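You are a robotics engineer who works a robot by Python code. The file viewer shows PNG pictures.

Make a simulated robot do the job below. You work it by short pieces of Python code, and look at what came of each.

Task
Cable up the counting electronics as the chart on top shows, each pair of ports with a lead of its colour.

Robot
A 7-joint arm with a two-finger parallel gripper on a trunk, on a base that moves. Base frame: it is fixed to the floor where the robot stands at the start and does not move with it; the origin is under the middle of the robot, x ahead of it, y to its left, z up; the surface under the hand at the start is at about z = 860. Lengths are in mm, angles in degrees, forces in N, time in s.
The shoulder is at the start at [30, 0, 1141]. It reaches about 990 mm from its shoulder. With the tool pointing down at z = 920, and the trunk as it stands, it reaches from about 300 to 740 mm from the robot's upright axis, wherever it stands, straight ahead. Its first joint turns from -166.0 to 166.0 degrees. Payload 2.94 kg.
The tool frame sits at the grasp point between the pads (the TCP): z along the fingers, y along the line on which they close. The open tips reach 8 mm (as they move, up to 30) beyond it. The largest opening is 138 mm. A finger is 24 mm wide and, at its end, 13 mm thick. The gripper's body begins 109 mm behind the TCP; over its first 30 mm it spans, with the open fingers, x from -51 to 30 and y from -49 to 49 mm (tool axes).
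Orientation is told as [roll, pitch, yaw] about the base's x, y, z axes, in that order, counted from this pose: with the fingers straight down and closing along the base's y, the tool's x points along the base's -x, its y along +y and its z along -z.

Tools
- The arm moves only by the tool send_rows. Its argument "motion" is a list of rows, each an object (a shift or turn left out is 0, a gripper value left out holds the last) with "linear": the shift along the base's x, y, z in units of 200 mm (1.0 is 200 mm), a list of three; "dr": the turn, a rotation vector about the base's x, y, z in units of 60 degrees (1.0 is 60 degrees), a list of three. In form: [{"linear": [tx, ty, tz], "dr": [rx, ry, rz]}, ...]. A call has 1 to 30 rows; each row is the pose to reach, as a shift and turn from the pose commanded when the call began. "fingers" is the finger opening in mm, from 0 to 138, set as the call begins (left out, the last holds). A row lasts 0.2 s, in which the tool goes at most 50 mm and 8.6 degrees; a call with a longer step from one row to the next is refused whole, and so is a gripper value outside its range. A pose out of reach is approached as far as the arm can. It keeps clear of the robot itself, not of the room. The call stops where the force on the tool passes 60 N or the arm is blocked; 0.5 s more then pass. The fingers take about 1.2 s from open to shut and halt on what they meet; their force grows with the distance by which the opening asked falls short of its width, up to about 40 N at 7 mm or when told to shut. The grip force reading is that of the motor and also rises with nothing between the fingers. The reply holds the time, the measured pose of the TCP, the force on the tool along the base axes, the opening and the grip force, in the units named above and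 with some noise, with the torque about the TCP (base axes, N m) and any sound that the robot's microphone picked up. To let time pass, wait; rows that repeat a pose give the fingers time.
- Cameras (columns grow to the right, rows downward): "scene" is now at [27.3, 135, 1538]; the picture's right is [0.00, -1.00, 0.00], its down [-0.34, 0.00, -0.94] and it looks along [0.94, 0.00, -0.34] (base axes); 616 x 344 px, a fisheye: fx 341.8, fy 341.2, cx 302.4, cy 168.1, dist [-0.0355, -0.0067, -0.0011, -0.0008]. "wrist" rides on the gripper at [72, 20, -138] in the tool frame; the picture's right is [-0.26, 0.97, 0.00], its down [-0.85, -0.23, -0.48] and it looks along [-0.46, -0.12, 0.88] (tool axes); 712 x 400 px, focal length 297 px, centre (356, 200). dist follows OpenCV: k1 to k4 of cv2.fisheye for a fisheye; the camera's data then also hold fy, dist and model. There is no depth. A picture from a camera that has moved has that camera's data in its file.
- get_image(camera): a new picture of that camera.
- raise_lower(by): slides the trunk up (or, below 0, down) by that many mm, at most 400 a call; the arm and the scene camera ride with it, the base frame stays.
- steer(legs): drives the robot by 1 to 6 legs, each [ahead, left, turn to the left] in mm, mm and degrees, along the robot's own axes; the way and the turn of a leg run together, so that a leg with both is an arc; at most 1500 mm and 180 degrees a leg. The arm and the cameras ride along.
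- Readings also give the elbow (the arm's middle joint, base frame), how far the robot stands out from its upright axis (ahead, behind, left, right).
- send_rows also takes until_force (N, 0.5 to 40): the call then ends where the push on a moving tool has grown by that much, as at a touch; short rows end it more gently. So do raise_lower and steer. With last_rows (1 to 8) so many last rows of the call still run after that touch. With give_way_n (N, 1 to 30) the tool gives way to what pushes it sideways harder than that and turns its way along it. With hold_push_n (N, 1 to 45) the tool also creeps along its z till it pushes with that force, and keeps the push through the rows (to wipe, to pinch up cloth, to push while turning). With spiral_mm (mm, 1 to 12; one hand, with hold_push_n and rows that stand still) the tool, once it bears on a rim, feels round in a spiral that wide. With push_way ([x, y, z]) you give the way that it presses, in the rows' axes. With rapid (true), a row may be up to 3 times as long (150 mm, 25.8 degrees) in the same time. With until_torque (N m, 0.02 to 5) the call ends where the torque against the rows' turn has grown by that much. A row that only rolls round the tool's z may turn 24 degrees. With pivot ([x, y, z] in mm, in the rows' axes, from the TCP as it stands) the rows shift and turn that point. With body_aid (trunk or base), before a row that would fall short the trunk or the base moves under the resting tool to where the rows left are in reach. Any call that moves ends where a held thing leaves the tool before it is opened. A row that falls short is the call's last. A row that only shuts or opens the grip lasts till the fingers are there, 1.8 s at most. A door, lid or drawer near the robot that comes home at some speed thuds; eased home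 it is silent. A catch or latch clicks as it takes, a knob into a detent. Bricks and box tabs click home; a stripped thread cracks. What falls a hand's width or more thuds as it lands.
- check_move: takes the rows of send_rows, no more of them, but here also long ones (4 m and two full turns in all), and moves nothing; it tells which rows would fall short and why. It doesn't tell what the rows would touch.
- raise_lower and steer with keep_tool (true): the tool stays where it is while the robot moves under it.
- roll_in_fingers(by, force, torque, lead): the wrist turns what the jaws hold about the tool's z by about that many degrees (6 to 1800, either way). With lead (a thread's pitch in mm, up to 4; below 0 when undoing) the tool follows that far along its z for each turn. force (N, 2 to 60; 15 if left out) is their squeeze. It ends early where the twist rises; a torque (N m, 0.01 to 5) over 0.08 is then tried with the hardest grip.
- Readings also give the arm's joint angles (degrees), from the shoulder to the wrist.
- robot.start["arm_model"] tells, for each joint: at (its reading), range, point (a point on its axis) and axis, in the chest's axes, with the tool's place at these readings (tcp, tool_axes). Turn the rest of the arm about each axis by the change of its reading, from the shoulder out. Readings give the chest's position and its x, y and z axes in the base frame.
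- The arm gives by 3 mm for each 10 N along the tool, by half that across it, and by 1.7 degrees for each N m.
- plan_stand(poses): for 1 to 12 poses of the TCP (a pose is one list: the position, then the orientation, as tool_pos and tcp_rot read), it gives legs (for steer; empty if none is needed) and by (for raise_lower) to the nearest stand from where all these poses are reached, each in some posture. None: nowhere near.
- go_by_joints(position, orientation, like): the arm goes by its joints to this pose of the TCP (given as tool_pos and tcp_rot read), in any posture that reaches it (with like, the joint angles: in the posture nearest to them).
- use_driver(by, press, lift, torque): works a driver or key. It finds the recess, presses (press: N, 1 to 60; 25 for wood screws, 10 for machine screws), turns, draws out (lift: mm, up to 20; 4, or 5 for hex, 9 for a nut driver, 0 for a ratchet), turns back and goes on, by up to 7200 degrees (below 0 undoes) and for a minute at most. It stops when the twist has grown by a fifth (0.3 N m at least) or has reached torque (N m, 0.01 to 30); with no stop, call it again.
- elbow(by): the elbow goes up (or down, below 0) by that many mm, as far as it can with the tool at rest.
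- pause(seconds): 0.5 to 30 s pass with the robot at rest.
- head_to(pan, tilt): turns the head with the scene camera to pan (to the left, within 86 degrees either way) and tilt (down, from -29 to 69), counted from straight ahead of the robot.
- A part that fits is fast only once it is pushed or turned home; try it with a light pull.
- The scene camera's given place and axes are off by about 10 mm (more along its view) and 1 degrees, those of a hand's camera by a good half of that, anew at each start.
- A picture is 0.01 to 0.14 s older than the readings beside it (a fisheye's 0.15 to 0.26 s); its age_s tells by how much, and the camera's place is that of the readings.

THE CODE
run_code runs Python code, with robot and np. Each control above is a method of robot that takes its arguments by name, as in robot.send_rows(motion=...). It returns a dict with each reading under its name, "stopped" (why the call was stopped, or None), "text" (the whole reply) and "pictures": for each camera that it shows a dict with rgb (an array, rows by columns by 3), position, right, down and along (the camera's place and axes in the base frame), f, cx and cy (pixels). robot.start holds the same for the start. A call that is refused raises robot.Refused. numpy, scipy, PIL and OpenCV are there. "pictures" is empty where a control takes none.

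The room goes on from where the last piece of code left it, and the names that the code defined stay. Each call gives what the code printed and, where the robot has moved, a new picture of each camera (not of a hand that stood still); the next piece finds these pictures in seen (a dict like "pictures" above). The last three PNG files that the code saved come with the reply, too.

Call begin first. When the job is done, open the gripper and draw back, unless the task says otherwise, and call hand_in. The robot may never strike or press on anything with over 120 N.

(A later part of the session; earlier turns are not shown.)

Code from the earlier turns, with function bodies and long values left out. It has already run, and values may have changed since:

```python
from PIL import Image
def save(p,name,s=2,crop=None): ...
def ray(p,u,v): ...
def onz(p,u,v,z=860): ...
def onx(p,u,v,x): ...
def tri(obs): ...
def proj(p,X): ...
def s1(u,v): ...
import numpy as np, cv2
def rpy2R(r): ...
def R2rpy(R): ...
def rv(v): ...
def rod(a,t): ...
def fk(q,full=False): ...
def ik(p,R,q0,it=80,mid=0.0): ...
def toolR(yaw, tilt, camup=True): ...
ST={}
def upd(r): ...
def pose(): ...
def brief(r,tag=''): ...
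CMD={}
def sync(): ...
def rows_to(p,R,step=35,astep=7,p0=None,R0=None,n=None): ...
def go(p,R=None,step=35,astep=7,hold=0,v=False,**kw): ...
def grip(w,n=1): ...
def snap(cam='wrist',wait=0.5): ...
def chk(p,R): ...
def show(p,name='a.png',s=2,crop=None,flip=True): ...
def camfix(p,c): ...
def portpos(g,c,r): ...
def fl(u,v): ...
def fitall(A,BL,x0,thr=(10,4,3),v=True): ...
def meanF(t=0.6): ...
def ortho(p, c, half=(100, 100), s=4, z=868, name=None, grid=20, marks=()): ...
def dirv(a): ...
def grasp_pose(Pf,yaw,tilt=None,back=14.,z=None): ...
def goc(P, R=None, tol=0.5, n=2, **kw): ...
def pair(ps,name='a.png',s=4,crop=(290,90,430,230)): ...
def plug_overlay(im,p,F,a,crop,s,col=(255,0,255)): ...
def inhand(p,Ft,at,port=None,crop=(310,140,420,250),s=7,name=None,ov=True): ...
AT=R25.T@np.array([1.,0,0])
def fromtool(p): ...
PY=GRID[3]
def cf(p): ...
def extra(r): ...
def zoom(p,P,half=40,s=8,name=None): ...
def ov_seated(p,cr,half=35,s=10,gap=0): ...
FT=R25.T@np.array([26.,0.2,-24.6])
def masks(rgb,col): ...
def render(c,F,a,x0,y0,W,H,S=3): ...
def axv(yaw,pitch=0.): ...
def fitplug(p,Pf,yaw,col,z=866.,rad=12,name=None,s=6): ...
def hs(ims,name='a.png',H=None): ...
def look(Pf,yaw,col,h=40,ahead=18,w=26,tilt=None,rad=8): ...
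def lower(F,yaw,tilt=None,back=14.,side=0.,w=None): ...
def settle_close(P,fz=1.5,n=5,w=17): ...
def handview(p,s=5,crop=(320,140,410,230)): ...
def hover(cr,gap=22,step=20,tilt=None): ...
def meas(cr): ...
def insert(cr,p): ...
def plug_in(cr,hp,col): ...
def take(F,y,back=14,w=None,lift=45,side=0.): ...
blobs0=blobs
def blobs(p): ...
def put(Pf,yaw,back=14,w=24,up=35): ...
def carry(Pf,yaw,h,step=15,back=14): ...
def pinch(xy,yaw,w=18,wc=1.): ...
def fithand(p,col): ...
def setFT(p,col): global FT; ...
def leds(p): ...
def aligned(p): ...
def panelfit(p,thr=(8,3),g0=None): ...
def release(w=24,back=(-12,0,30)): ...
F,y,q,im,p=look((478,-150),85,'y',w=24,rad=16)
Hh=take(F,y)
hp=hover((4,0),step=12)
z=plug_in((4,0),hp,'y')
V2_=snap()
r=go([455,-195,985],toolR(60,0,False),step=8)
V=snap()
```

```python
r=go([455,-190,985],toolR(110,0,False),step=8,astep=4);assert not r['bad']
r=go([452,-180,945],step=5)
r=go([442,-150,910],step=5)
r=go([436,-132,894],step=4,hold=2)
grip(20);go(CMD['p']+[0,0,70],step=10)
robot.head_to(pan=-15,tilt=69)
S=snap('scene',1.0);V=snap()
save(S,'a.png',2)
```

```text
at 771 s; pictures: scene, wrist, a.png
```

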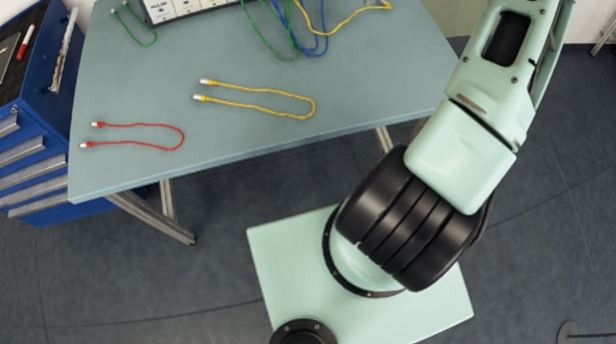

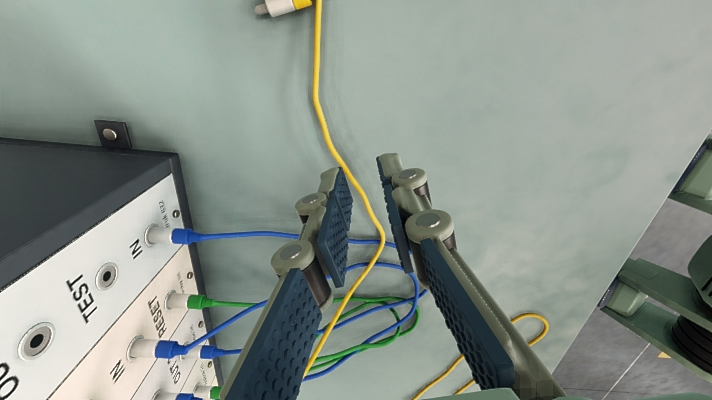

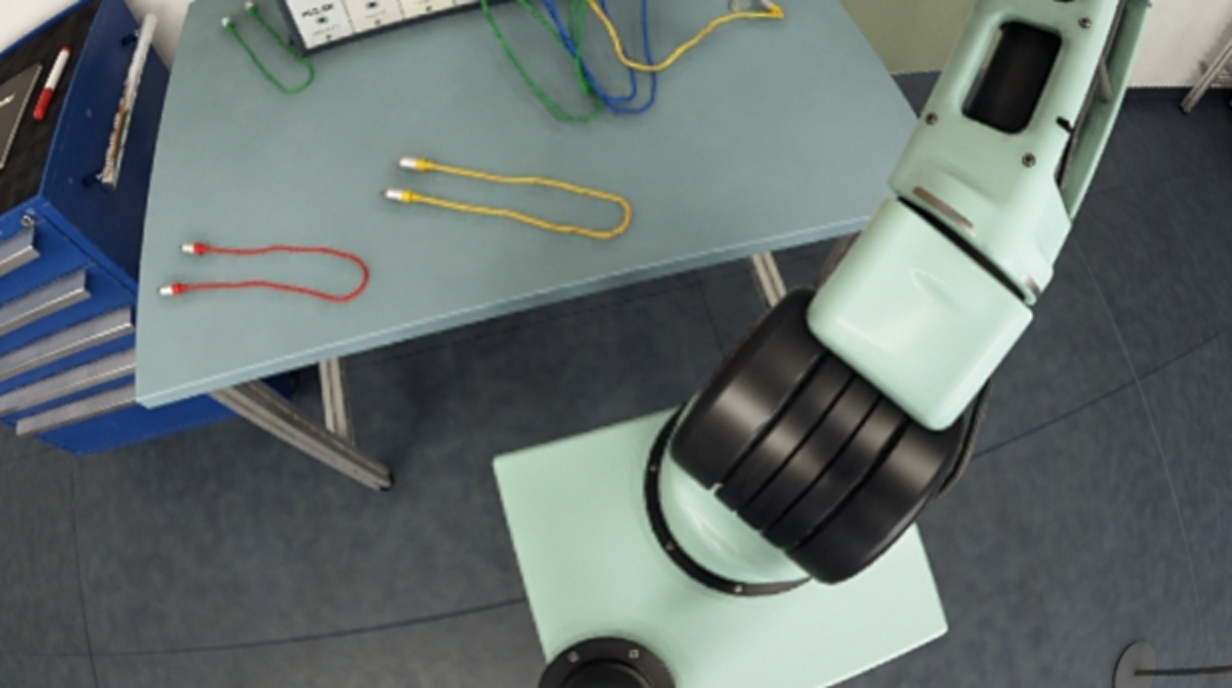

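```python
robot.head_to(pan=0,tilt=50)
S=snap('scene',0.8)
print('red on floor ~',onz(S,400,325,0))
print(onz(cf(V),266,10,866),onz(cf(V),310,2,866))
go([460,-200,975],toolR(40,20,False))
F,y,q,im,p=look((500,-222),10,'y',w=22,rad=16)
hs([im,ortho(p,(480,-210),(60,70),3,z=866)],H=400)
```

```text
red on floor ~ [ 231.69 -240.55    0.  ]
[ 506.48 -216.66  866.  ] [ 477.48 -223.13  866.  ]
plug [ 505.61 -219.33  866.  ] 17.5 0.86
at 778 s; pictures: scene, wrist, a.png
```

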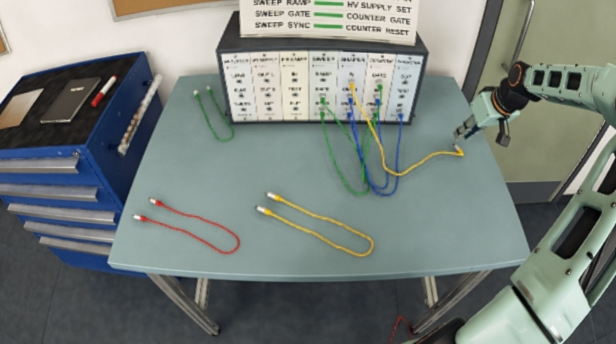

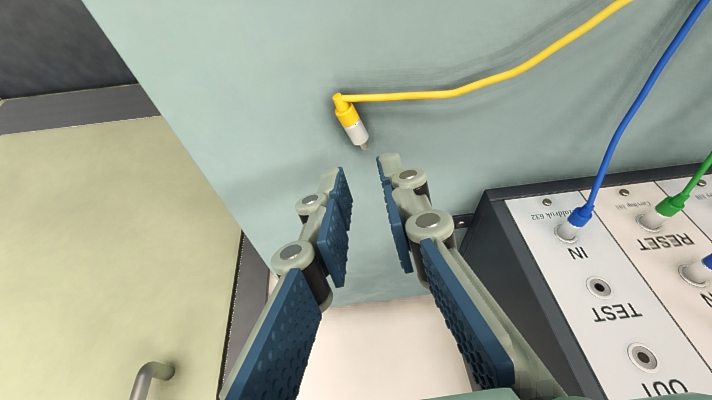

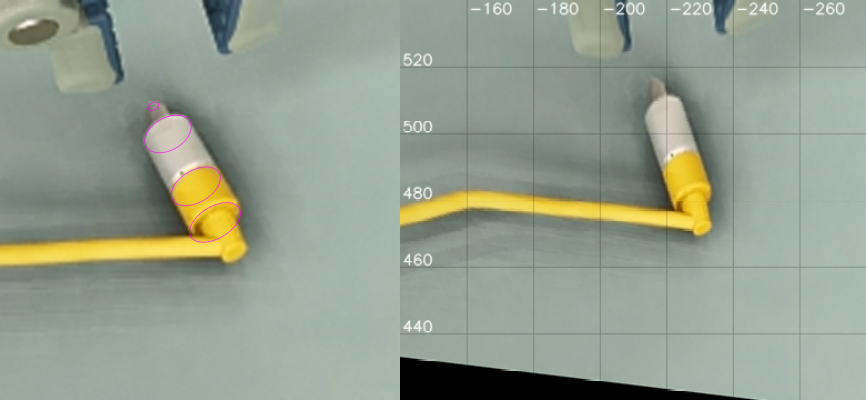

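```python
P=lower(F,y,back=10,w=20,side=-1.5)
assert ST['tool_pos'][2]-P[2]<3.2
go(CMD['p']+[0,0,-0.8]);go(CMD['p']-dirv(y)*4,step=1.5,hold=1)
Hh=settle_close(P,n=6);setFT(Hh,'y')
hs([handview(Hh)],H=350)
```

```text
touch dz 1.1 dxy [ 0.57 -1.36] True
closed dz -0.1 F [-0.17  0.13  3.58] w 12.1
in-hand dx 1.0
at 785 s; pictures: scene, wrist, a.png
```

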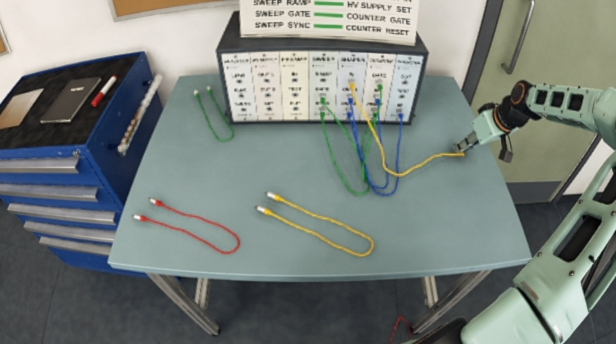

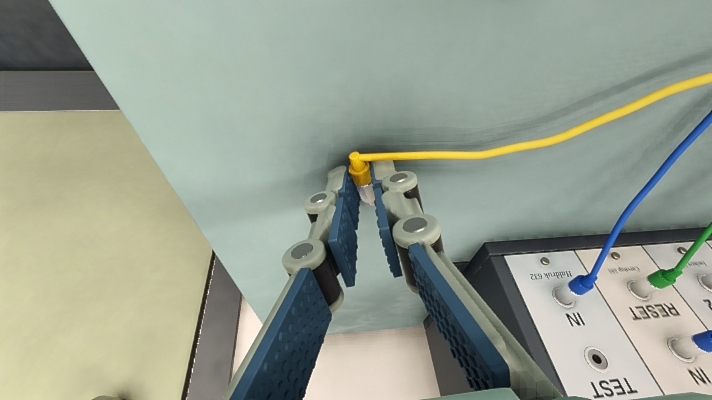

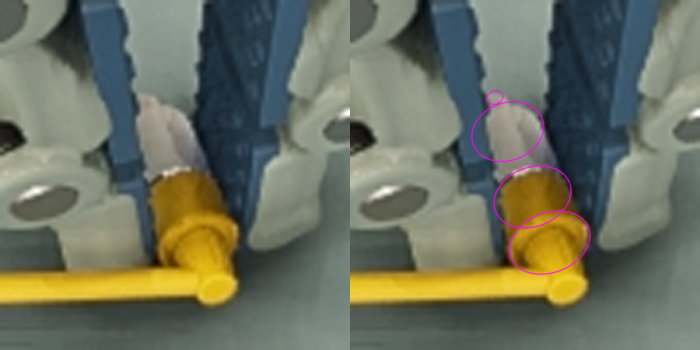

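```python
go(CMD['p']+[0,0,45],step=12)
for Pw in ([420,-180,1030],[330,-50,1110],[315,100,1120],[370,215,1070],[480,215,975]):
    r=go(Pw,toolR(PY,25,False),step=15,astep=5);assert not r['bad']
hp=hover((2,2),step=12);print(fithand(hp,'y')+1.5)
hs([handview(Hh),handview(hp)],H=280)
```

```text
gap 22.1 lat 0.6 up 0.6 n 6 rms 0.03 F [ 1.  -1.   0.8] w 12.1
1.25
at 803 s; pictures: scene, wrist, a.png
```

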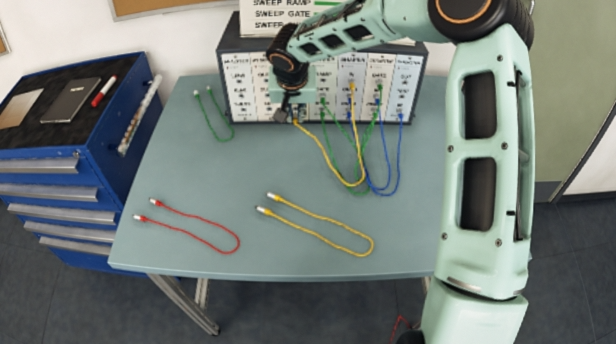

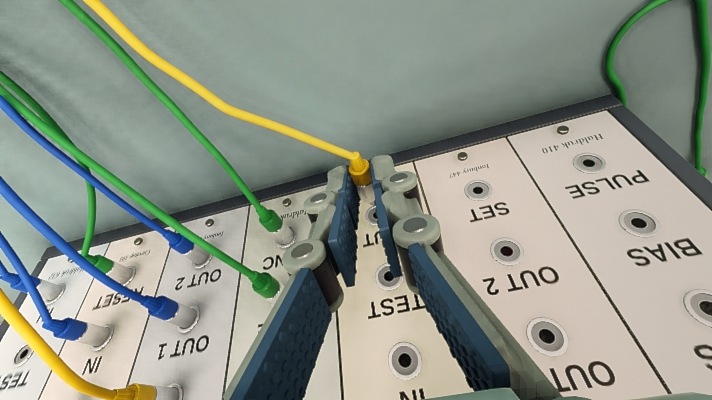

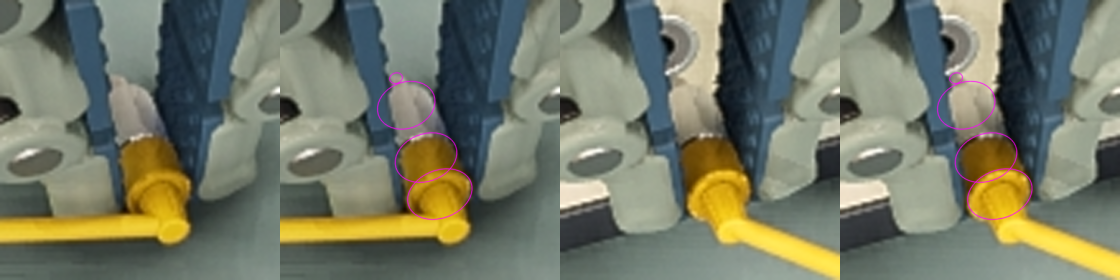

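```python
z=plug_in((2,2),hp,'y')
go([500,240,1010]);grip(0)
go([520,400,970],toolR(15,25,False));grip(50)
V=snap()
hs([z,ortho(V,(600,440),(100,100),3,z=862)],H=520)
```

```text
gap 14.3 lat -0.4 up -0.0 n 6 rms 0.04 F [ 0.6 -0.1 -0.1] w 12.1
  d -9.0 gap 9.1 push 1.1 side -1.4 0.5 
  d -6.0 gap 6.5 push 2.4 side -2.2 -0.9 
  d -4.0 gap 5.6 push 5.1 side -1.8 0.8 
  d -2.0 gap 3.9 push 7.3 side -2.0 0.8 
  d 0.0 gap 4.1 push 9.7 side -2.0 0.5 
  d 2.0 gap 1.5 push 8.1 side -1.7 0.9 
  d 4.0 gap 0.4 push 8.1 side -1.8 0.7 ['heard: snap']
  d 6.0 gap 0.2 push 11.9 side -2.0 1.7 
  d 8.0 gap 0.1 push 17.3 side -3.4 2.1 
  d 10.0 gap 0.0 push 18.8 side -3.4 2.0 
gap -0.4 lat 0.1 up 0.0 n 4 rms 0.03 F [-20.   -2.3   2. ] w 12.1
relaxed [-2.47  1.08 -0.68]
at 823 s; pictures: scene, wrist, a.png
```

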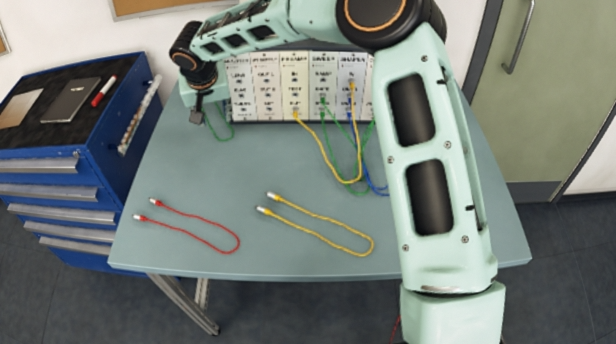

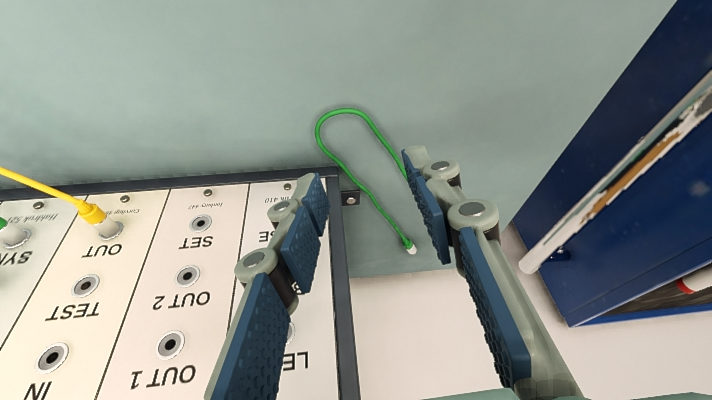

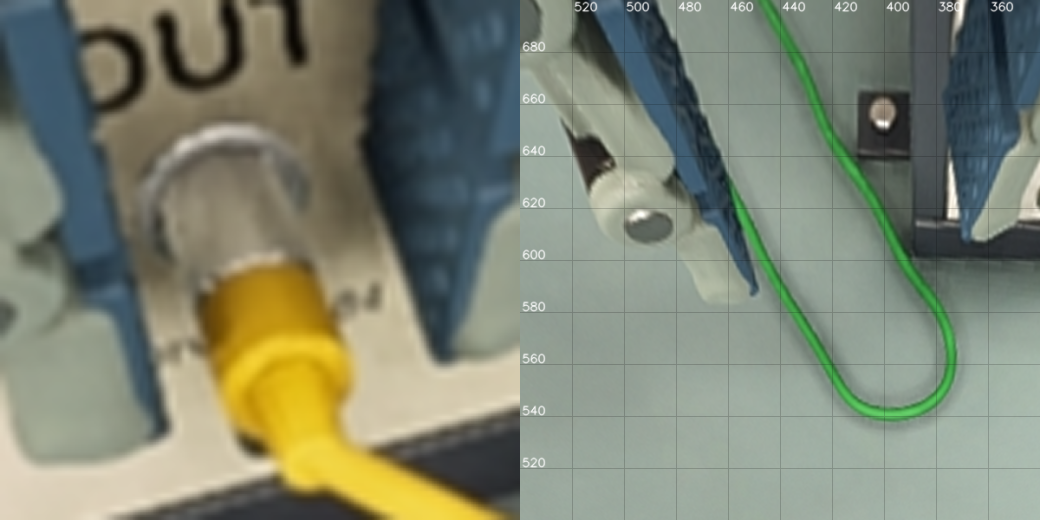

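```python
grip(0)
P,R=grasp_pose((563,400),20,back=0)
r=goc(P+[0,0,16],R,n=1,tol=1)
r=upd(robot.send_rows(motion=rows_to(P+[0,0,-4],R,step=3),until_force=2.5));p,RR=pose();CMD['p']=np.r_[P[:2],p[2]];print(p-P)
for k in range(5):
    go(CMD['p']+[0,0,-1.0]);Fz=meanF(0.5)
    if Fz[2]>1.2:break
print(ST['tool_pos']-P,Fz)
h0=snap(wait=0)
z0=CMD['p'][2]+1.0
P2,R2=grasp_pose((470,425),10,back=0);P2[2]=z0
r=go(P2,R2,step=6,astep=3,until_force=8);brief(r)
```

```text
[-0.18  0.79 -0.4 ]
[-0.18  0.69 -0.5 ] [0.22 0.37 2.16]
 p [458.7, 422.9, 890.9] rot [0.3, -25.3, 10.4] F [0.7, -0.3, 0.0] w 0.0 q [-11, 54, 41, 92, -75, 42, 81]  ["joints allow a turn about the tool's z of: [190.0, -250.0]"]
at 832 s; pictures: scene, wrist
```

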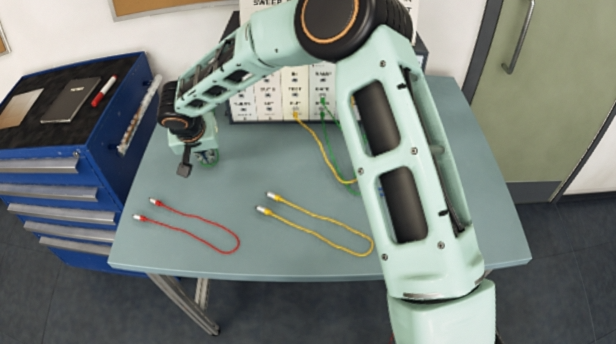

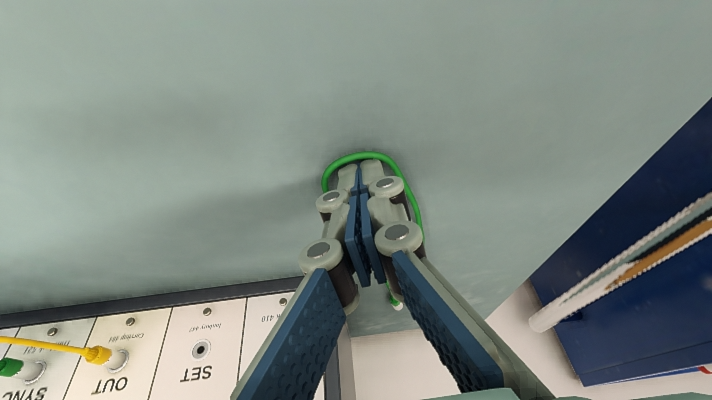

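```python
P2,R2=grasp_pose((335,415),8,back=0);P2[2]=z0
r=go(P2,R2,step=6,astep=3,until_force=8);brief(r)
go(CMD['p']+dirv(8)*8,step=4);go(CMD['p']+[0,0,60],step=12)
grip(50)
go([530,470,965],toolR(12,25,False))
V=snap()
ortho(V,(550,460),(70,90),4,name='a.png',z=866)
```

```text
p [322.2, 414.2, 889.2] rot [0.3, -25.2, 7.9] F [0.1, 0.3, 3.7] w 0.0 q [-17, 42, 41, 114, -83, 41, 108]  ["joints allow a turn about the tool's z of: [190.0, -280.0]"]
at 844 s; pictures: scene, wrist, a.png
```

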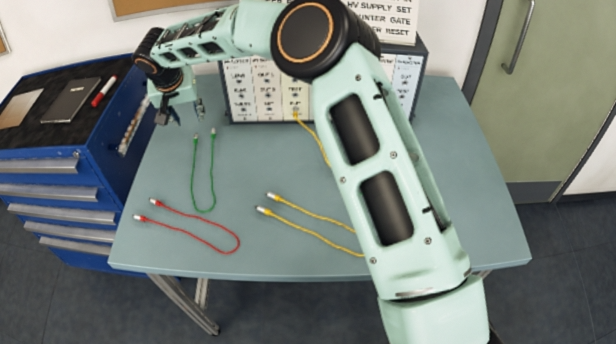

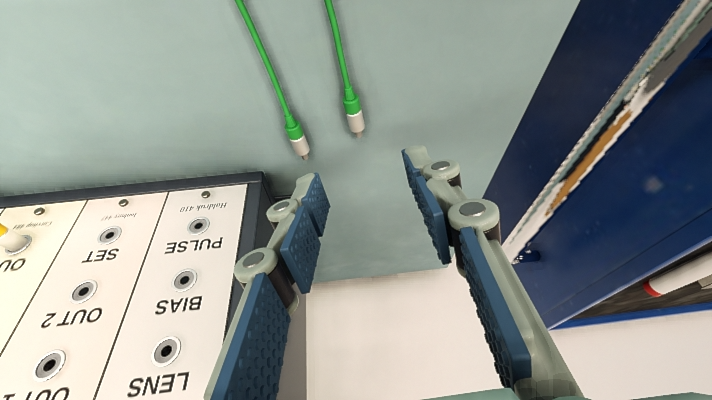

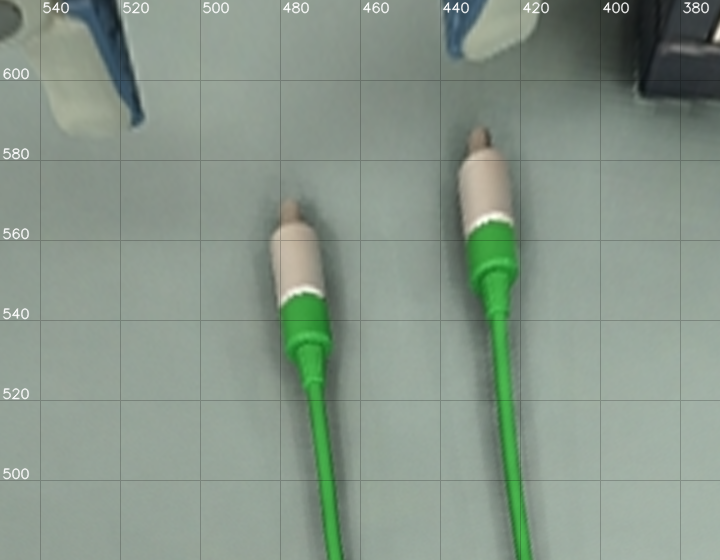

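```python
F,y,q,im,p=look((578,429),8,'g',w=24,rad=4,ahead=0,h=45)
if q<0.7: F,y,q,im=fitplug(V,(578,429),8,'g',rad=4);print(F,y,q)
assert q>0.7
Hh=take(F,y);setFT(Hh,'g')
for Pw in ([500,380,1000],[480,250,1070],[500,140,1065]):
    r=go(Pw,toolR(PY,25,False),step=15,astep=5);assert not r['bad']
hp=hover((3,0),step=12);print(fithand(hp,'g')+1.5)
hs([im,handview(Hh),handview(hp)],H=280)
```

```text
plug [575.83 429.65 866.  ] 7.0 0.79
touch dz 1.3 dxy [-2.07  0.33] True
closed dz 0.2 F [ 0.13 -0.25  1.56] w 12.2
in-hand dx 4.25
gap 24.3 lat -0.5 up -0.2 n 13 rms 0.40 F [-1.4  0.8  0.3] w 12.2
4.25
at 862 s; pictures: scene, wrist, a.png
```

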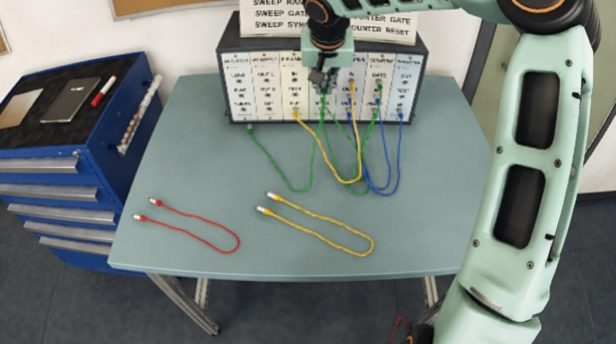

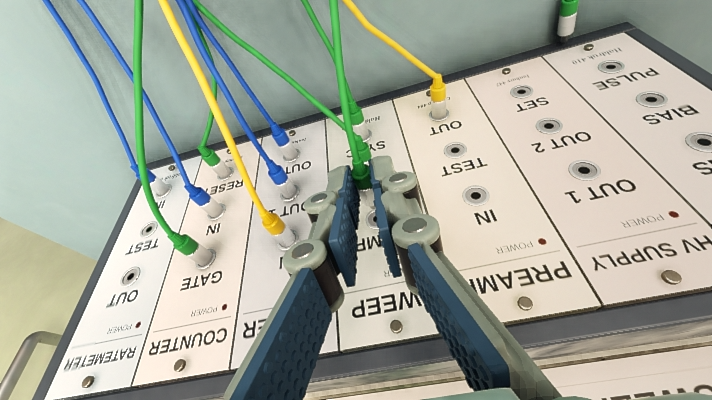

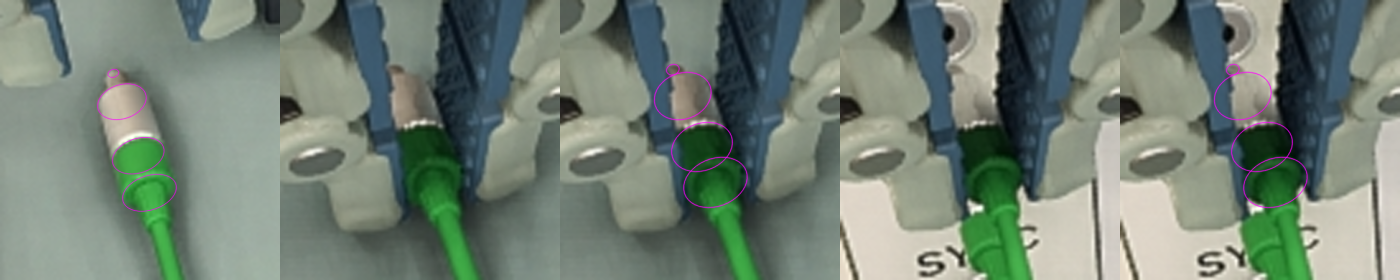

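```python
z=plug_in((3,0),hp,'g')
go([490,200,1080]);go([500,320,975],toolR(5,25,False));grip(50)
V=snap()
hs([z,ortho(V,(550,310),(60,70),4,z=866,grid=10)],H=480)
```

```text
gap 13.6 lat 0.3 up 0.7 n 8 rms 0.04 F [ 0.1 -0.2 -0.6] w 12.2
  d -9.0 gap 10.3 push 0.6 side -0.2 0.1 
  d -6.0 gap 7.1 push 2.9 side -0.6 -0.1 
  d -4.0 gap 6.2 push 4.8 side -0.2 0.1 
  d -2.0 gap 5.4 push 7.3 side -0.1 1.0 
  d 0.0 gap 5.5 push 9.4 side -0.4 0.2 
  d 2.0 gap 2.0 push 8.4 side -0.6 -0.2 ['heard: snap']
  d 4.0 gap 0.1 push 9.3 side -0.7 -0.1 
  d 6.0 gap 0.0 push 13.0 side -1.4 0.6 
  d 8.0 gap -0.2 push 16.7 side -2.2 1.2 
  d 10.0 gap -0.4 push 21.0 side -1.7 1.3 
gap 0.6 lat 0.3 up 0.1 n 7 rms 0.06 F [-20.8  -1.1   1.2] w 12.2
relaxed [-1.22 -2.09 -0.61]
at 882 s; pictures: scene, wrist, a.png
```

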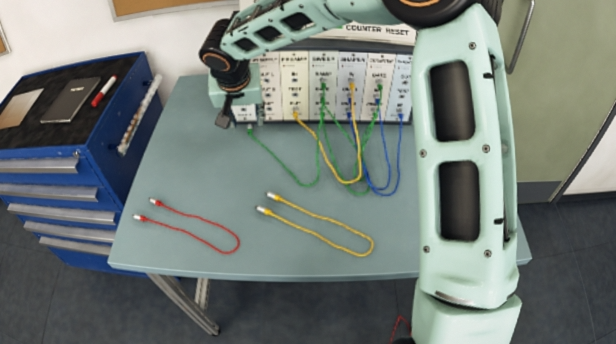

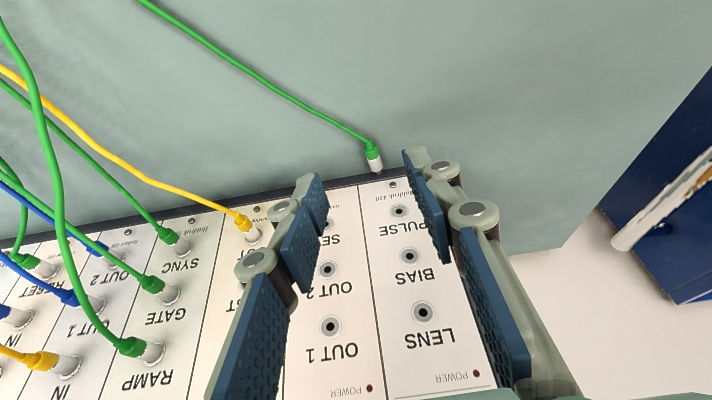

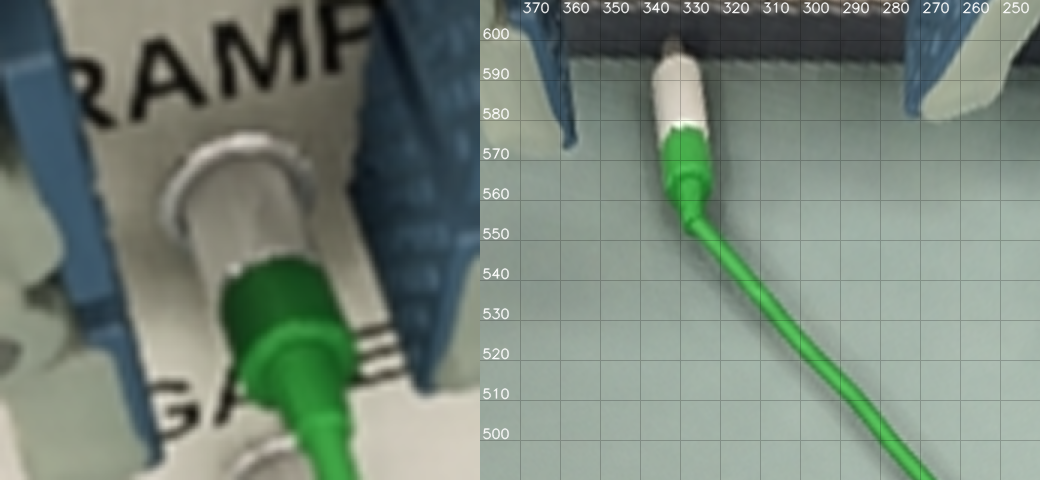

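```python
F,y,q,im=fitplug(V,(591,331),6,'g',rad=4);print(F,y,q)
grip(24)
P,R=grasp_pose(F,y);go(P+[-15,0,45],R,hold=1)
p=snap();F2,y2,q2,im2=fitplug(p,F,y,'g',rad=4);print(F2,y2,q2)
assert q>0.7 and F[0]<594
Hh=take(F,y,lift=3);setFT(Hh,'g')
go(CMD['p']+[-25,0,10],step=8)
go([535,285,940],toolR(PY,25,False),step=12)
hp=hover((1,2),step=12);print(fithand(hp,'g')+1.5)
hs([im,handview(Hh),handview(hp)],H=280)
```

```text
[590.03 330.84 866.  ] 6.674113224897537 0.77
[587.74 330.93 866.  ] 7.17744619415306 0.71
touch dz 1.7 dxy [ 1.15 -1.09] True
closed dz 0.9 F [-0.13  0.08  3.25] w 11.9
in-hand dx -1.25
gap 20.9 lat 0.4 up 0.4 n 5 rms 0.57 F [ 0.  -0.3  0.1] w 11.9
-0.75
at 896 s; pictures: scene, wrist, a.png
```

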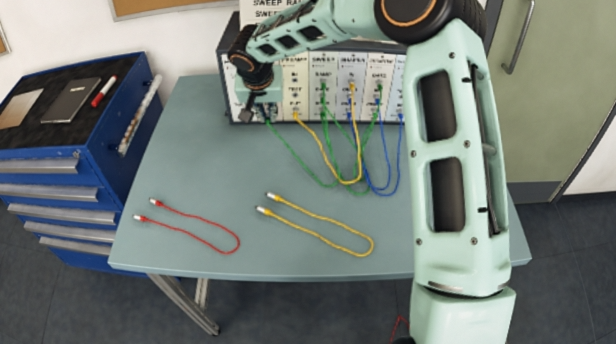

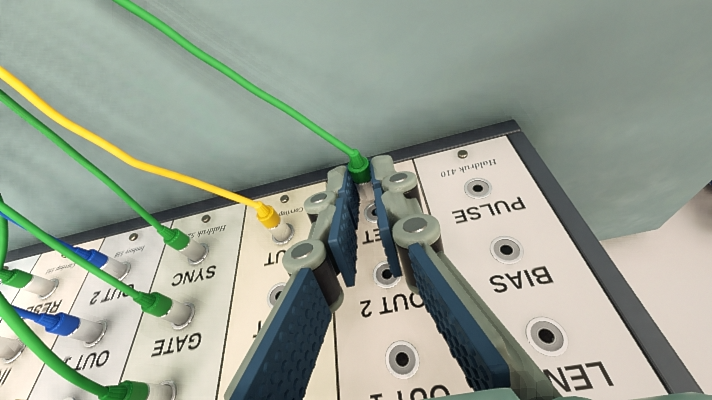

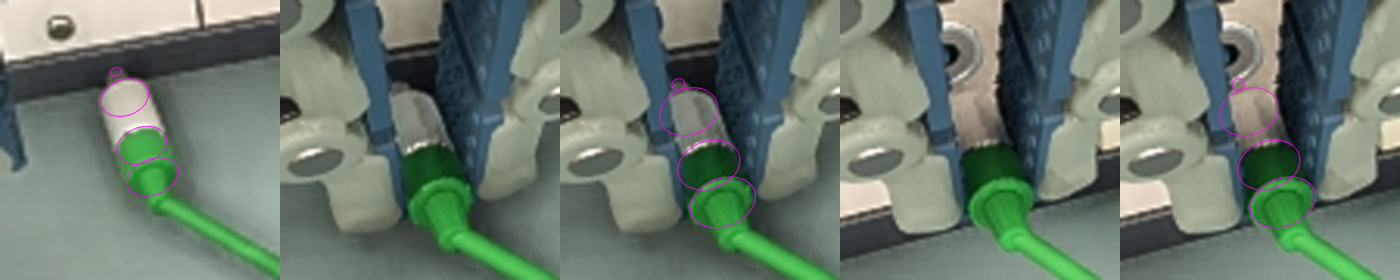

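```python
z=plug_in((1,2),hp,'g')
go([480,290,1010]);go([370,265,980],toolR(60,25,False))
F,y,q,im,p=look((365,268),62,'y',w=24,rad=12)
hs([z,im,ortho(p,(350,260),(60,70),3,z=866)],H=360)
```

```text
gap 14.0 lat -0.8 up -0.0 n 6 rms 0.33 F [0.  0.8 0.1] w 11.9
  d -9.0 gap 9.8 push 0.1 side -0.6 -0.2 
  d -6.0 gap 7.7 push 3.1 side 0.1 -1.7 
  d -4.0 gap 5.2 push 4.7 side -0.3 -0.4 
  d -2.0 gap 5.1 push 6.6 side -0.6 -0.3 
  d 0.0 gap 3.4 push 9.8 side -0.8 -0.2 
  d 2.0 gap 2.3 push 7.7 side -1.2 -0.3 ['heard: snap']
  d 4.0 gap -1.3 push 9.4 side -1.3 0.0 
  d 6.0 gap -1.5 push 13.0 side -2.4 0.4 
  d 8.0 gap -1.7 push 16.8 side -2.4 1.7 
  d 10.0 gap -1.5 push 18.3 side -3.1 0.3 
gap -1.4 lat 0.2 up 1.1 n 4 rms 0.04 F [-17.7  -2.3   1.8] w 11.9
relaxed [-7.74 -1.34  1.41]
plug [360.44 267.46 866.  ] 61.6 0.89
at 918 s; pictures: scene, wrist, a.png
```

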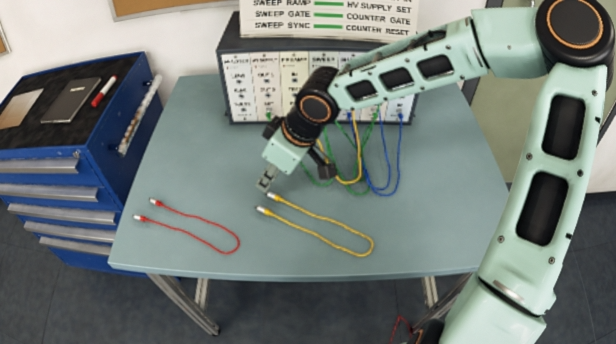

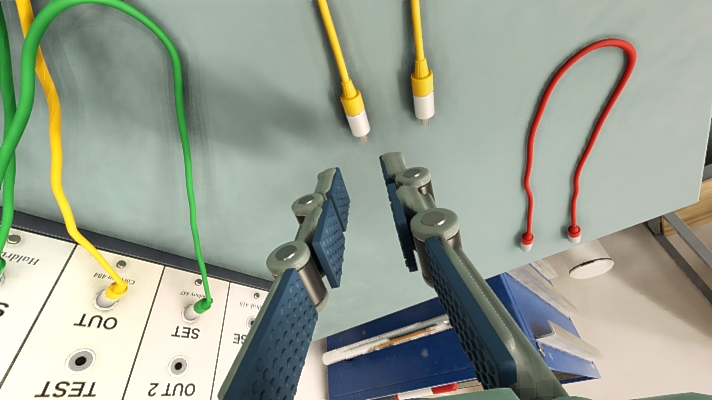

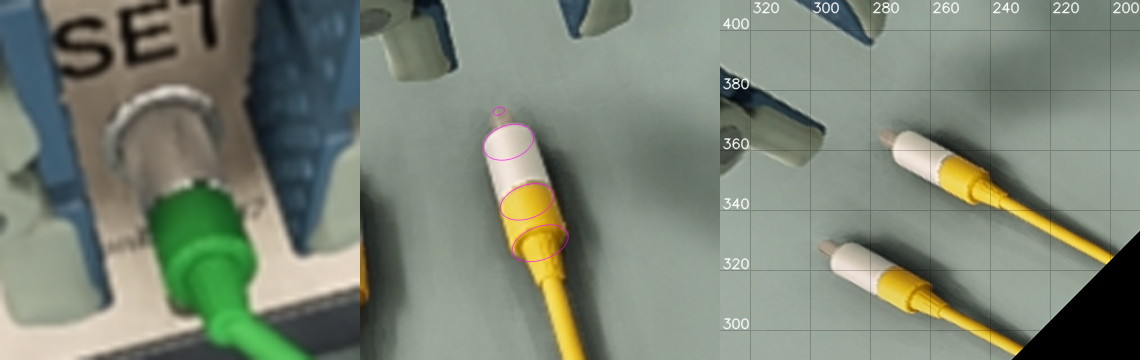

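```python
Hh=take(F,y);setFT(Hh,'y')
for Pw,yw in (([380,250,1010],35),([450,215,1065],5),([500,207,1055],PY)):
    r=go(Pw,toolR(yw,25,False),step=12,astep=5);assert not r['bad']
hp=hover((2,0),step=12);print(fithand(hp,'y')+1.5)
hs([handview(Hh),handview(hp)],H=280)
```

```text
touch dz 1.2 dxy [ 1.13 -1.76] True
closed dz 0.3 F [-1.39 -0.47  3.05] w 12.2
in-hand dx 3.0
gap 21.6 lat 0.9 up -0.7 n 8 rms 0.03 F [0.8 0.6 0.4] w 12.2
2.25
at 933 s; pictures: scene, wrist, a.png
```

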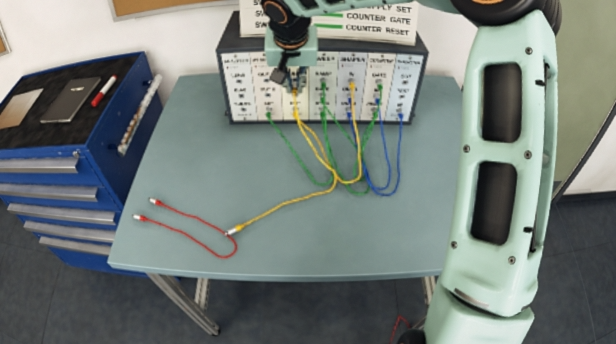

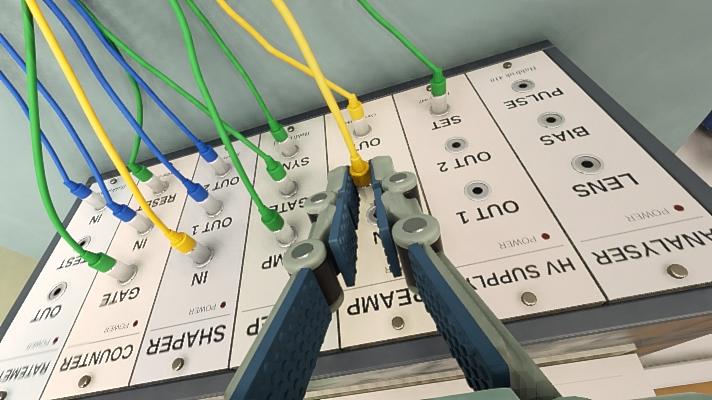

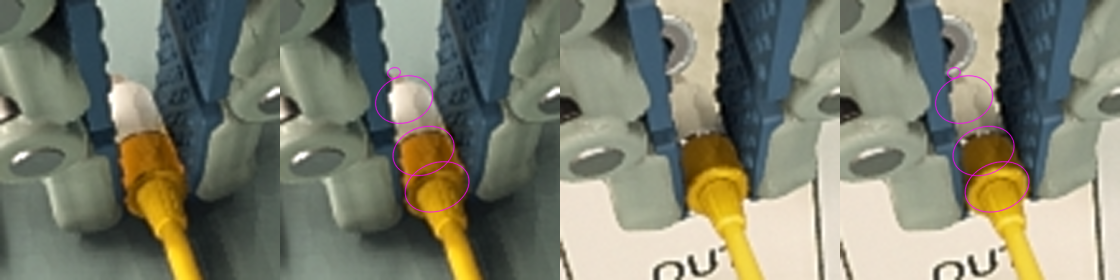

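```python
setFT(hp,'y');hp=meas((2,0))
z=plug_in((2,0),hp,'y')
go([470,230,1080]);go([330,310,1020],toolR(70,15,False));go([270,350,960],toolR(110,20,False));grip(40)
V=snap()
hs([z,ortho(V,(250,340),(80,80),4,z=866,grid=10)],H=560)
```

```text
in-hand dx 2.25
gap 22.4 lat 0.8 up -0.7 n 9 rms 0.03 F [-0.6 -0.6 -0.7] w 12.2
gap 13.7 lat -1.0 up 0.8 n 8 rms 0.03 F [ 0.7  0.4 -0.6] w 12.2
  d -9.0 gap 7.6 push -0.1 side -0.4 0.2 
  d -6.0 gap 6.4 push 2.4 side -0.3 -0.7 
  d -4.0 gap 4.8 push 4.2 side 0.0 0.3 
  d -2.0 gap 4.4 push 5.4 side 0.5 0.6 
  d 0.0 gap 2.8 push 8.4 side -0.7 0.3 
  d 2.0 gap 0.7 push 8.4 side 0.1 0.1 
  d 4.0 gap 0.0 push 8.6 side 0.1 0.2 ['heard: snap']
  d 6.0 gap -0.4 push 13.1 side 0.0 0.3 
  d 8.0 gap -0.4 push 15.3 side -0.4 0.2 
  d 10.0 gap -1.2 push 19.0 side -0.3 0.6 
gap -0.5 lat 0.4 up -0.3 n 9 rms 0.12 F [-18.5   0.7   0.1] w 12.2
relaxed [-7.19  1.39  1.16]
at 957 s; pictures: scene, wrist, a.png
```

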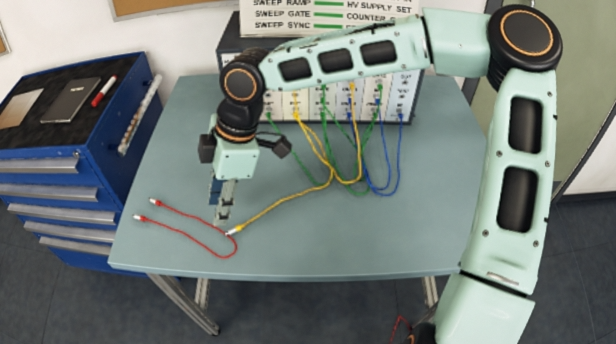

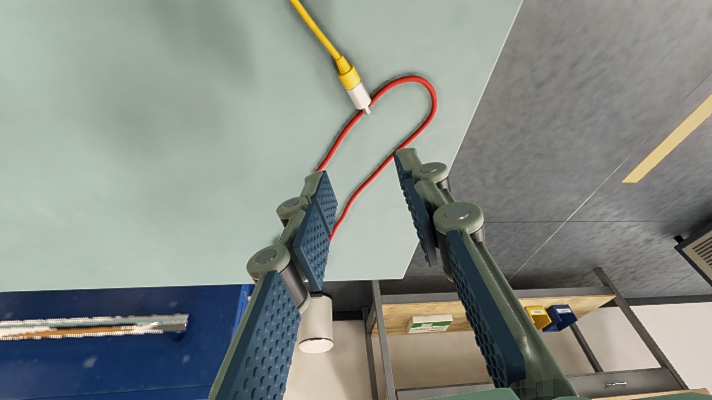

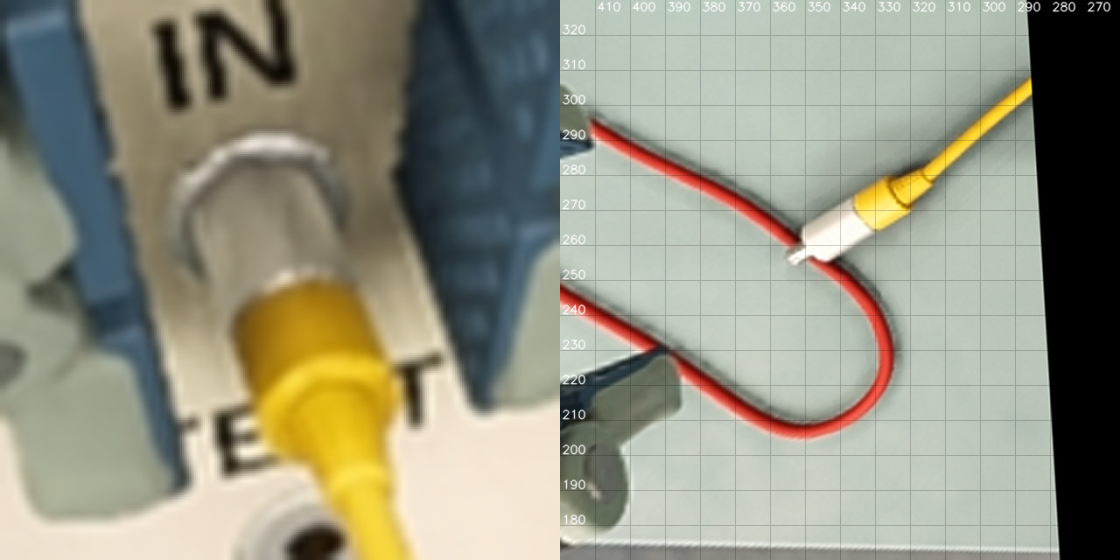

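```python
F,y,q,im,p=look((260,347),121,'y',w=20,rad=4);assert q>0.65
P=lower(F,y,back=16,side=-1);assert ST['tool_pos'][2]-P[2]<4.5
grip(0);print(ST['gripper_width'])
go(CMD['p']+[0,0,1.5])
Pn=F-dirv(y)*30
carry(Pn,y,2.5,step=4,back=16)
P2,R2=grasp_pose(Pn,y,back=14);
grip(17);go(P2+[0,0,2],step=2,hold=2)
Hh=settle_close(P2,n=6,w=None);setFT(Hh,'y')
hs([im,handview(Hh)],H=350)
```

```text
plug [262.71 344.5  866.  ] 121.3 0.84
touch dz 1.5 dxy [-1.34  0.42] True
12.0
closed dz 0.6 F [0.15 0.2  3.15] w 12.1
in-hand dx 3.25
at 970 s; pictures: scene, wrist, a.png
```

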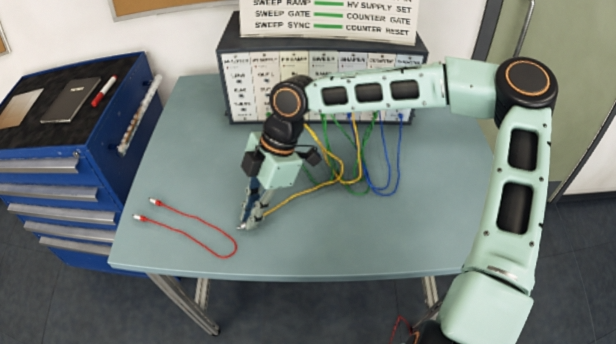

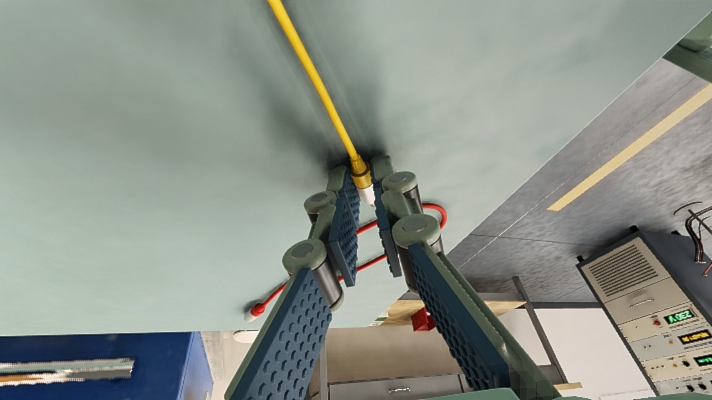

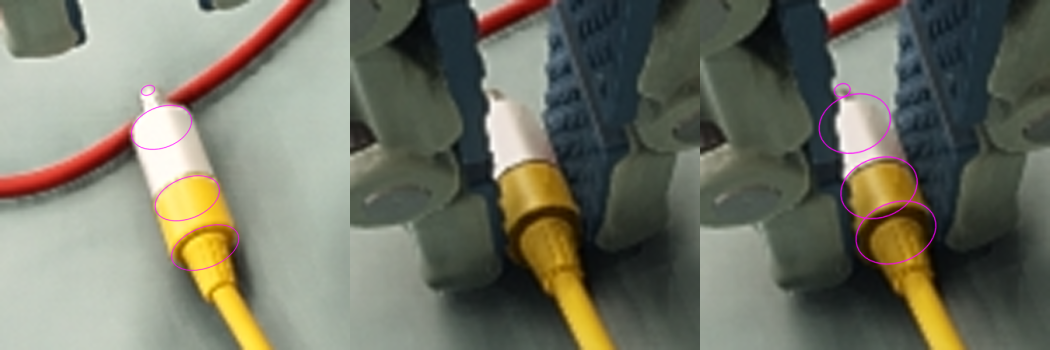

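```python
go(CMD['p']+[0,0,40],step=12)
for Pw,yw in (([350,320,960],75),([440,350,960],25),([510,345,945],PY)):
    r=go(Pw,toolR(yw,25,False),step=12,astep=5);assert not r['bad']
hp=hover((0,2),step=12);setFT(hp,'y');hp=meas((0,2))
hs([handview(hp)],H=300)
```

```text
gap 23.0 lat -1.6 up 2.4 n 2 rms 0.01 F [-0.1 -0.9 -1. ] w 12.1
in-hand dx 2.75
gap 23.5 lat -1.6 up 2.3 n 2 rms 0.01 F [ 0.2 -0.7  0.1] w 12.1
at 980 s; pictures: scene, wrist, a.png
```

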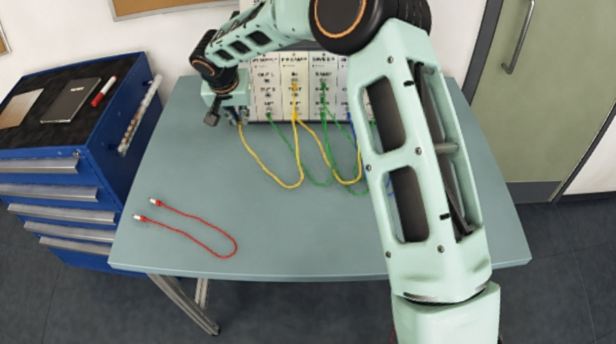

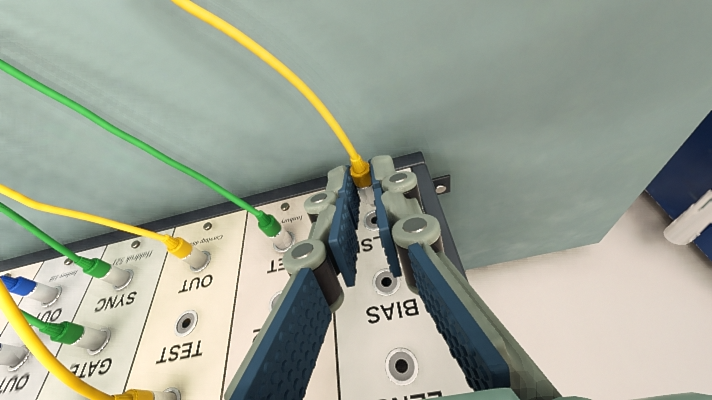

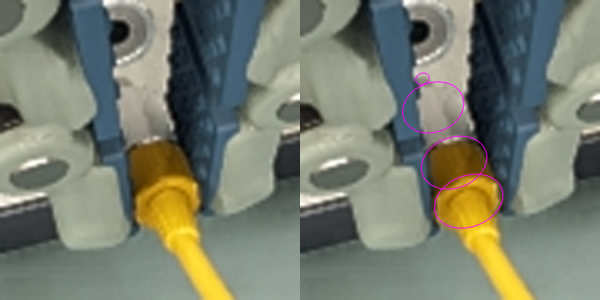

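```python
pf=panelfit(hp);c=cf(hp);B0=blobs0(hp)
for cr in [(0,0),(0,1),(0,2),(2,1)]:
    uv=proj(c,pf['P'][cr])[0];j=np.linalg.norm(B0[:,:2]-uv,axis=1).argmin();print(cr,uv,B0[j])
Image.fromarray(inhand(hp,FT,AT,hp['port'],crop=(340,160,420,310),s=5)).save('a.png')
```

```text
(0, 0) [401.08 365.6 ] [401.06 365.6  115.  ]
(0, 1) [385.96 281.55] [385.9  281.49  66.  ]
(0, 2) [374.87 219.94] [373.81 219.68  17.  ]
(2, 1) [185.73 322.74] [185.75 322.75  53.  ]
at 980 s; pictures: a.png
```

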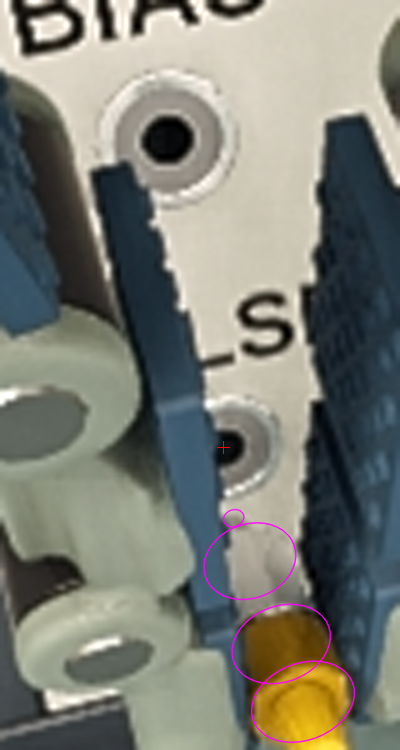

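```python
def blobs(p):
    B=blobs0(p);g=p['rgb'].astype(float).mean(2);out=[]
    t=np.linspace(0,2*np.pi,24,endpoint=False)
    for u,v,a in B:
        r=np.sqrt(a/np.pi)*1.35+1.0
        x=np.round(u+r*np.cos(t)).astype(int);y=np.round(v+r*np.sin(t)).astype(int)
        if x.min()<0 or y.min()<0 or x.max()>711 or y.max()>399: continue
        if 355<u<395 and v<240: continue
        s=g[y,x]
        if s.min()>0.6*np.median(s) and np.median(s)>70: out.append((u,v,a))
    return np.array(out).reshape(-1,3)
hp=meas((0,2))
z=plug_in((0,2),hp,'y')
go([470,370,1010]);go([350,530,980],toolR(60,25,False))
F,y,q,im,p=look((345,545),62,'r',w=24,rad=12)
hs([z,im,ortho(p,(320,540),(60,70),3,z=866)],H=360)
```

```text
gap 23.5 lat -1.6 up 2.4 n 3 rms 0.02 F [-0.2  1.  -0.5] w 12.1
gap 15.1 lat -0.3 up -0.2 n 2 rms 0.01 F [ 0.7  0.9 -0.4] w 12.1
  d -9.0 gap 9.7 push 1.5 side -1.9 -1.8 
  d -6.0 gap 7.5 push 4.7 side -2.6 -1.0 
  d -4.0 gap 6.7 push 6.1 side -2.9 -0.5 
  d -2.0 gap 6.2 push 7.3 side -2.1 -0.9 
  d 0.0 gap 5.1 push 10.1 side -3.5 -0.6 
  d 2.0 gap 1.1 push 7.9 side -3.1 -1.5 ['heard: snap']
  d 4.0 gap 0.6 push 10.5 side -4.2 -1.0 
  d 6.0 gap 0.6 push 13.1 side -4.4 0.6 
  d 8.0 gap 1.6 push 17.0 side -5.4 0.8 
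  d 10.0 gap 1.4 push 20.2 side -5.7 1.8 
gap 0.1 lat -0.0 up -0.6 n 2 rms 0.01 F [-20.9  -4.9   1.8] w 11.5
relaxed [-2.94 -3.82  0.16]
plug [345.07 548.51 866.  ] 68.5 0.86
at 1002 s; pictures: scene, wrist, a.png
```

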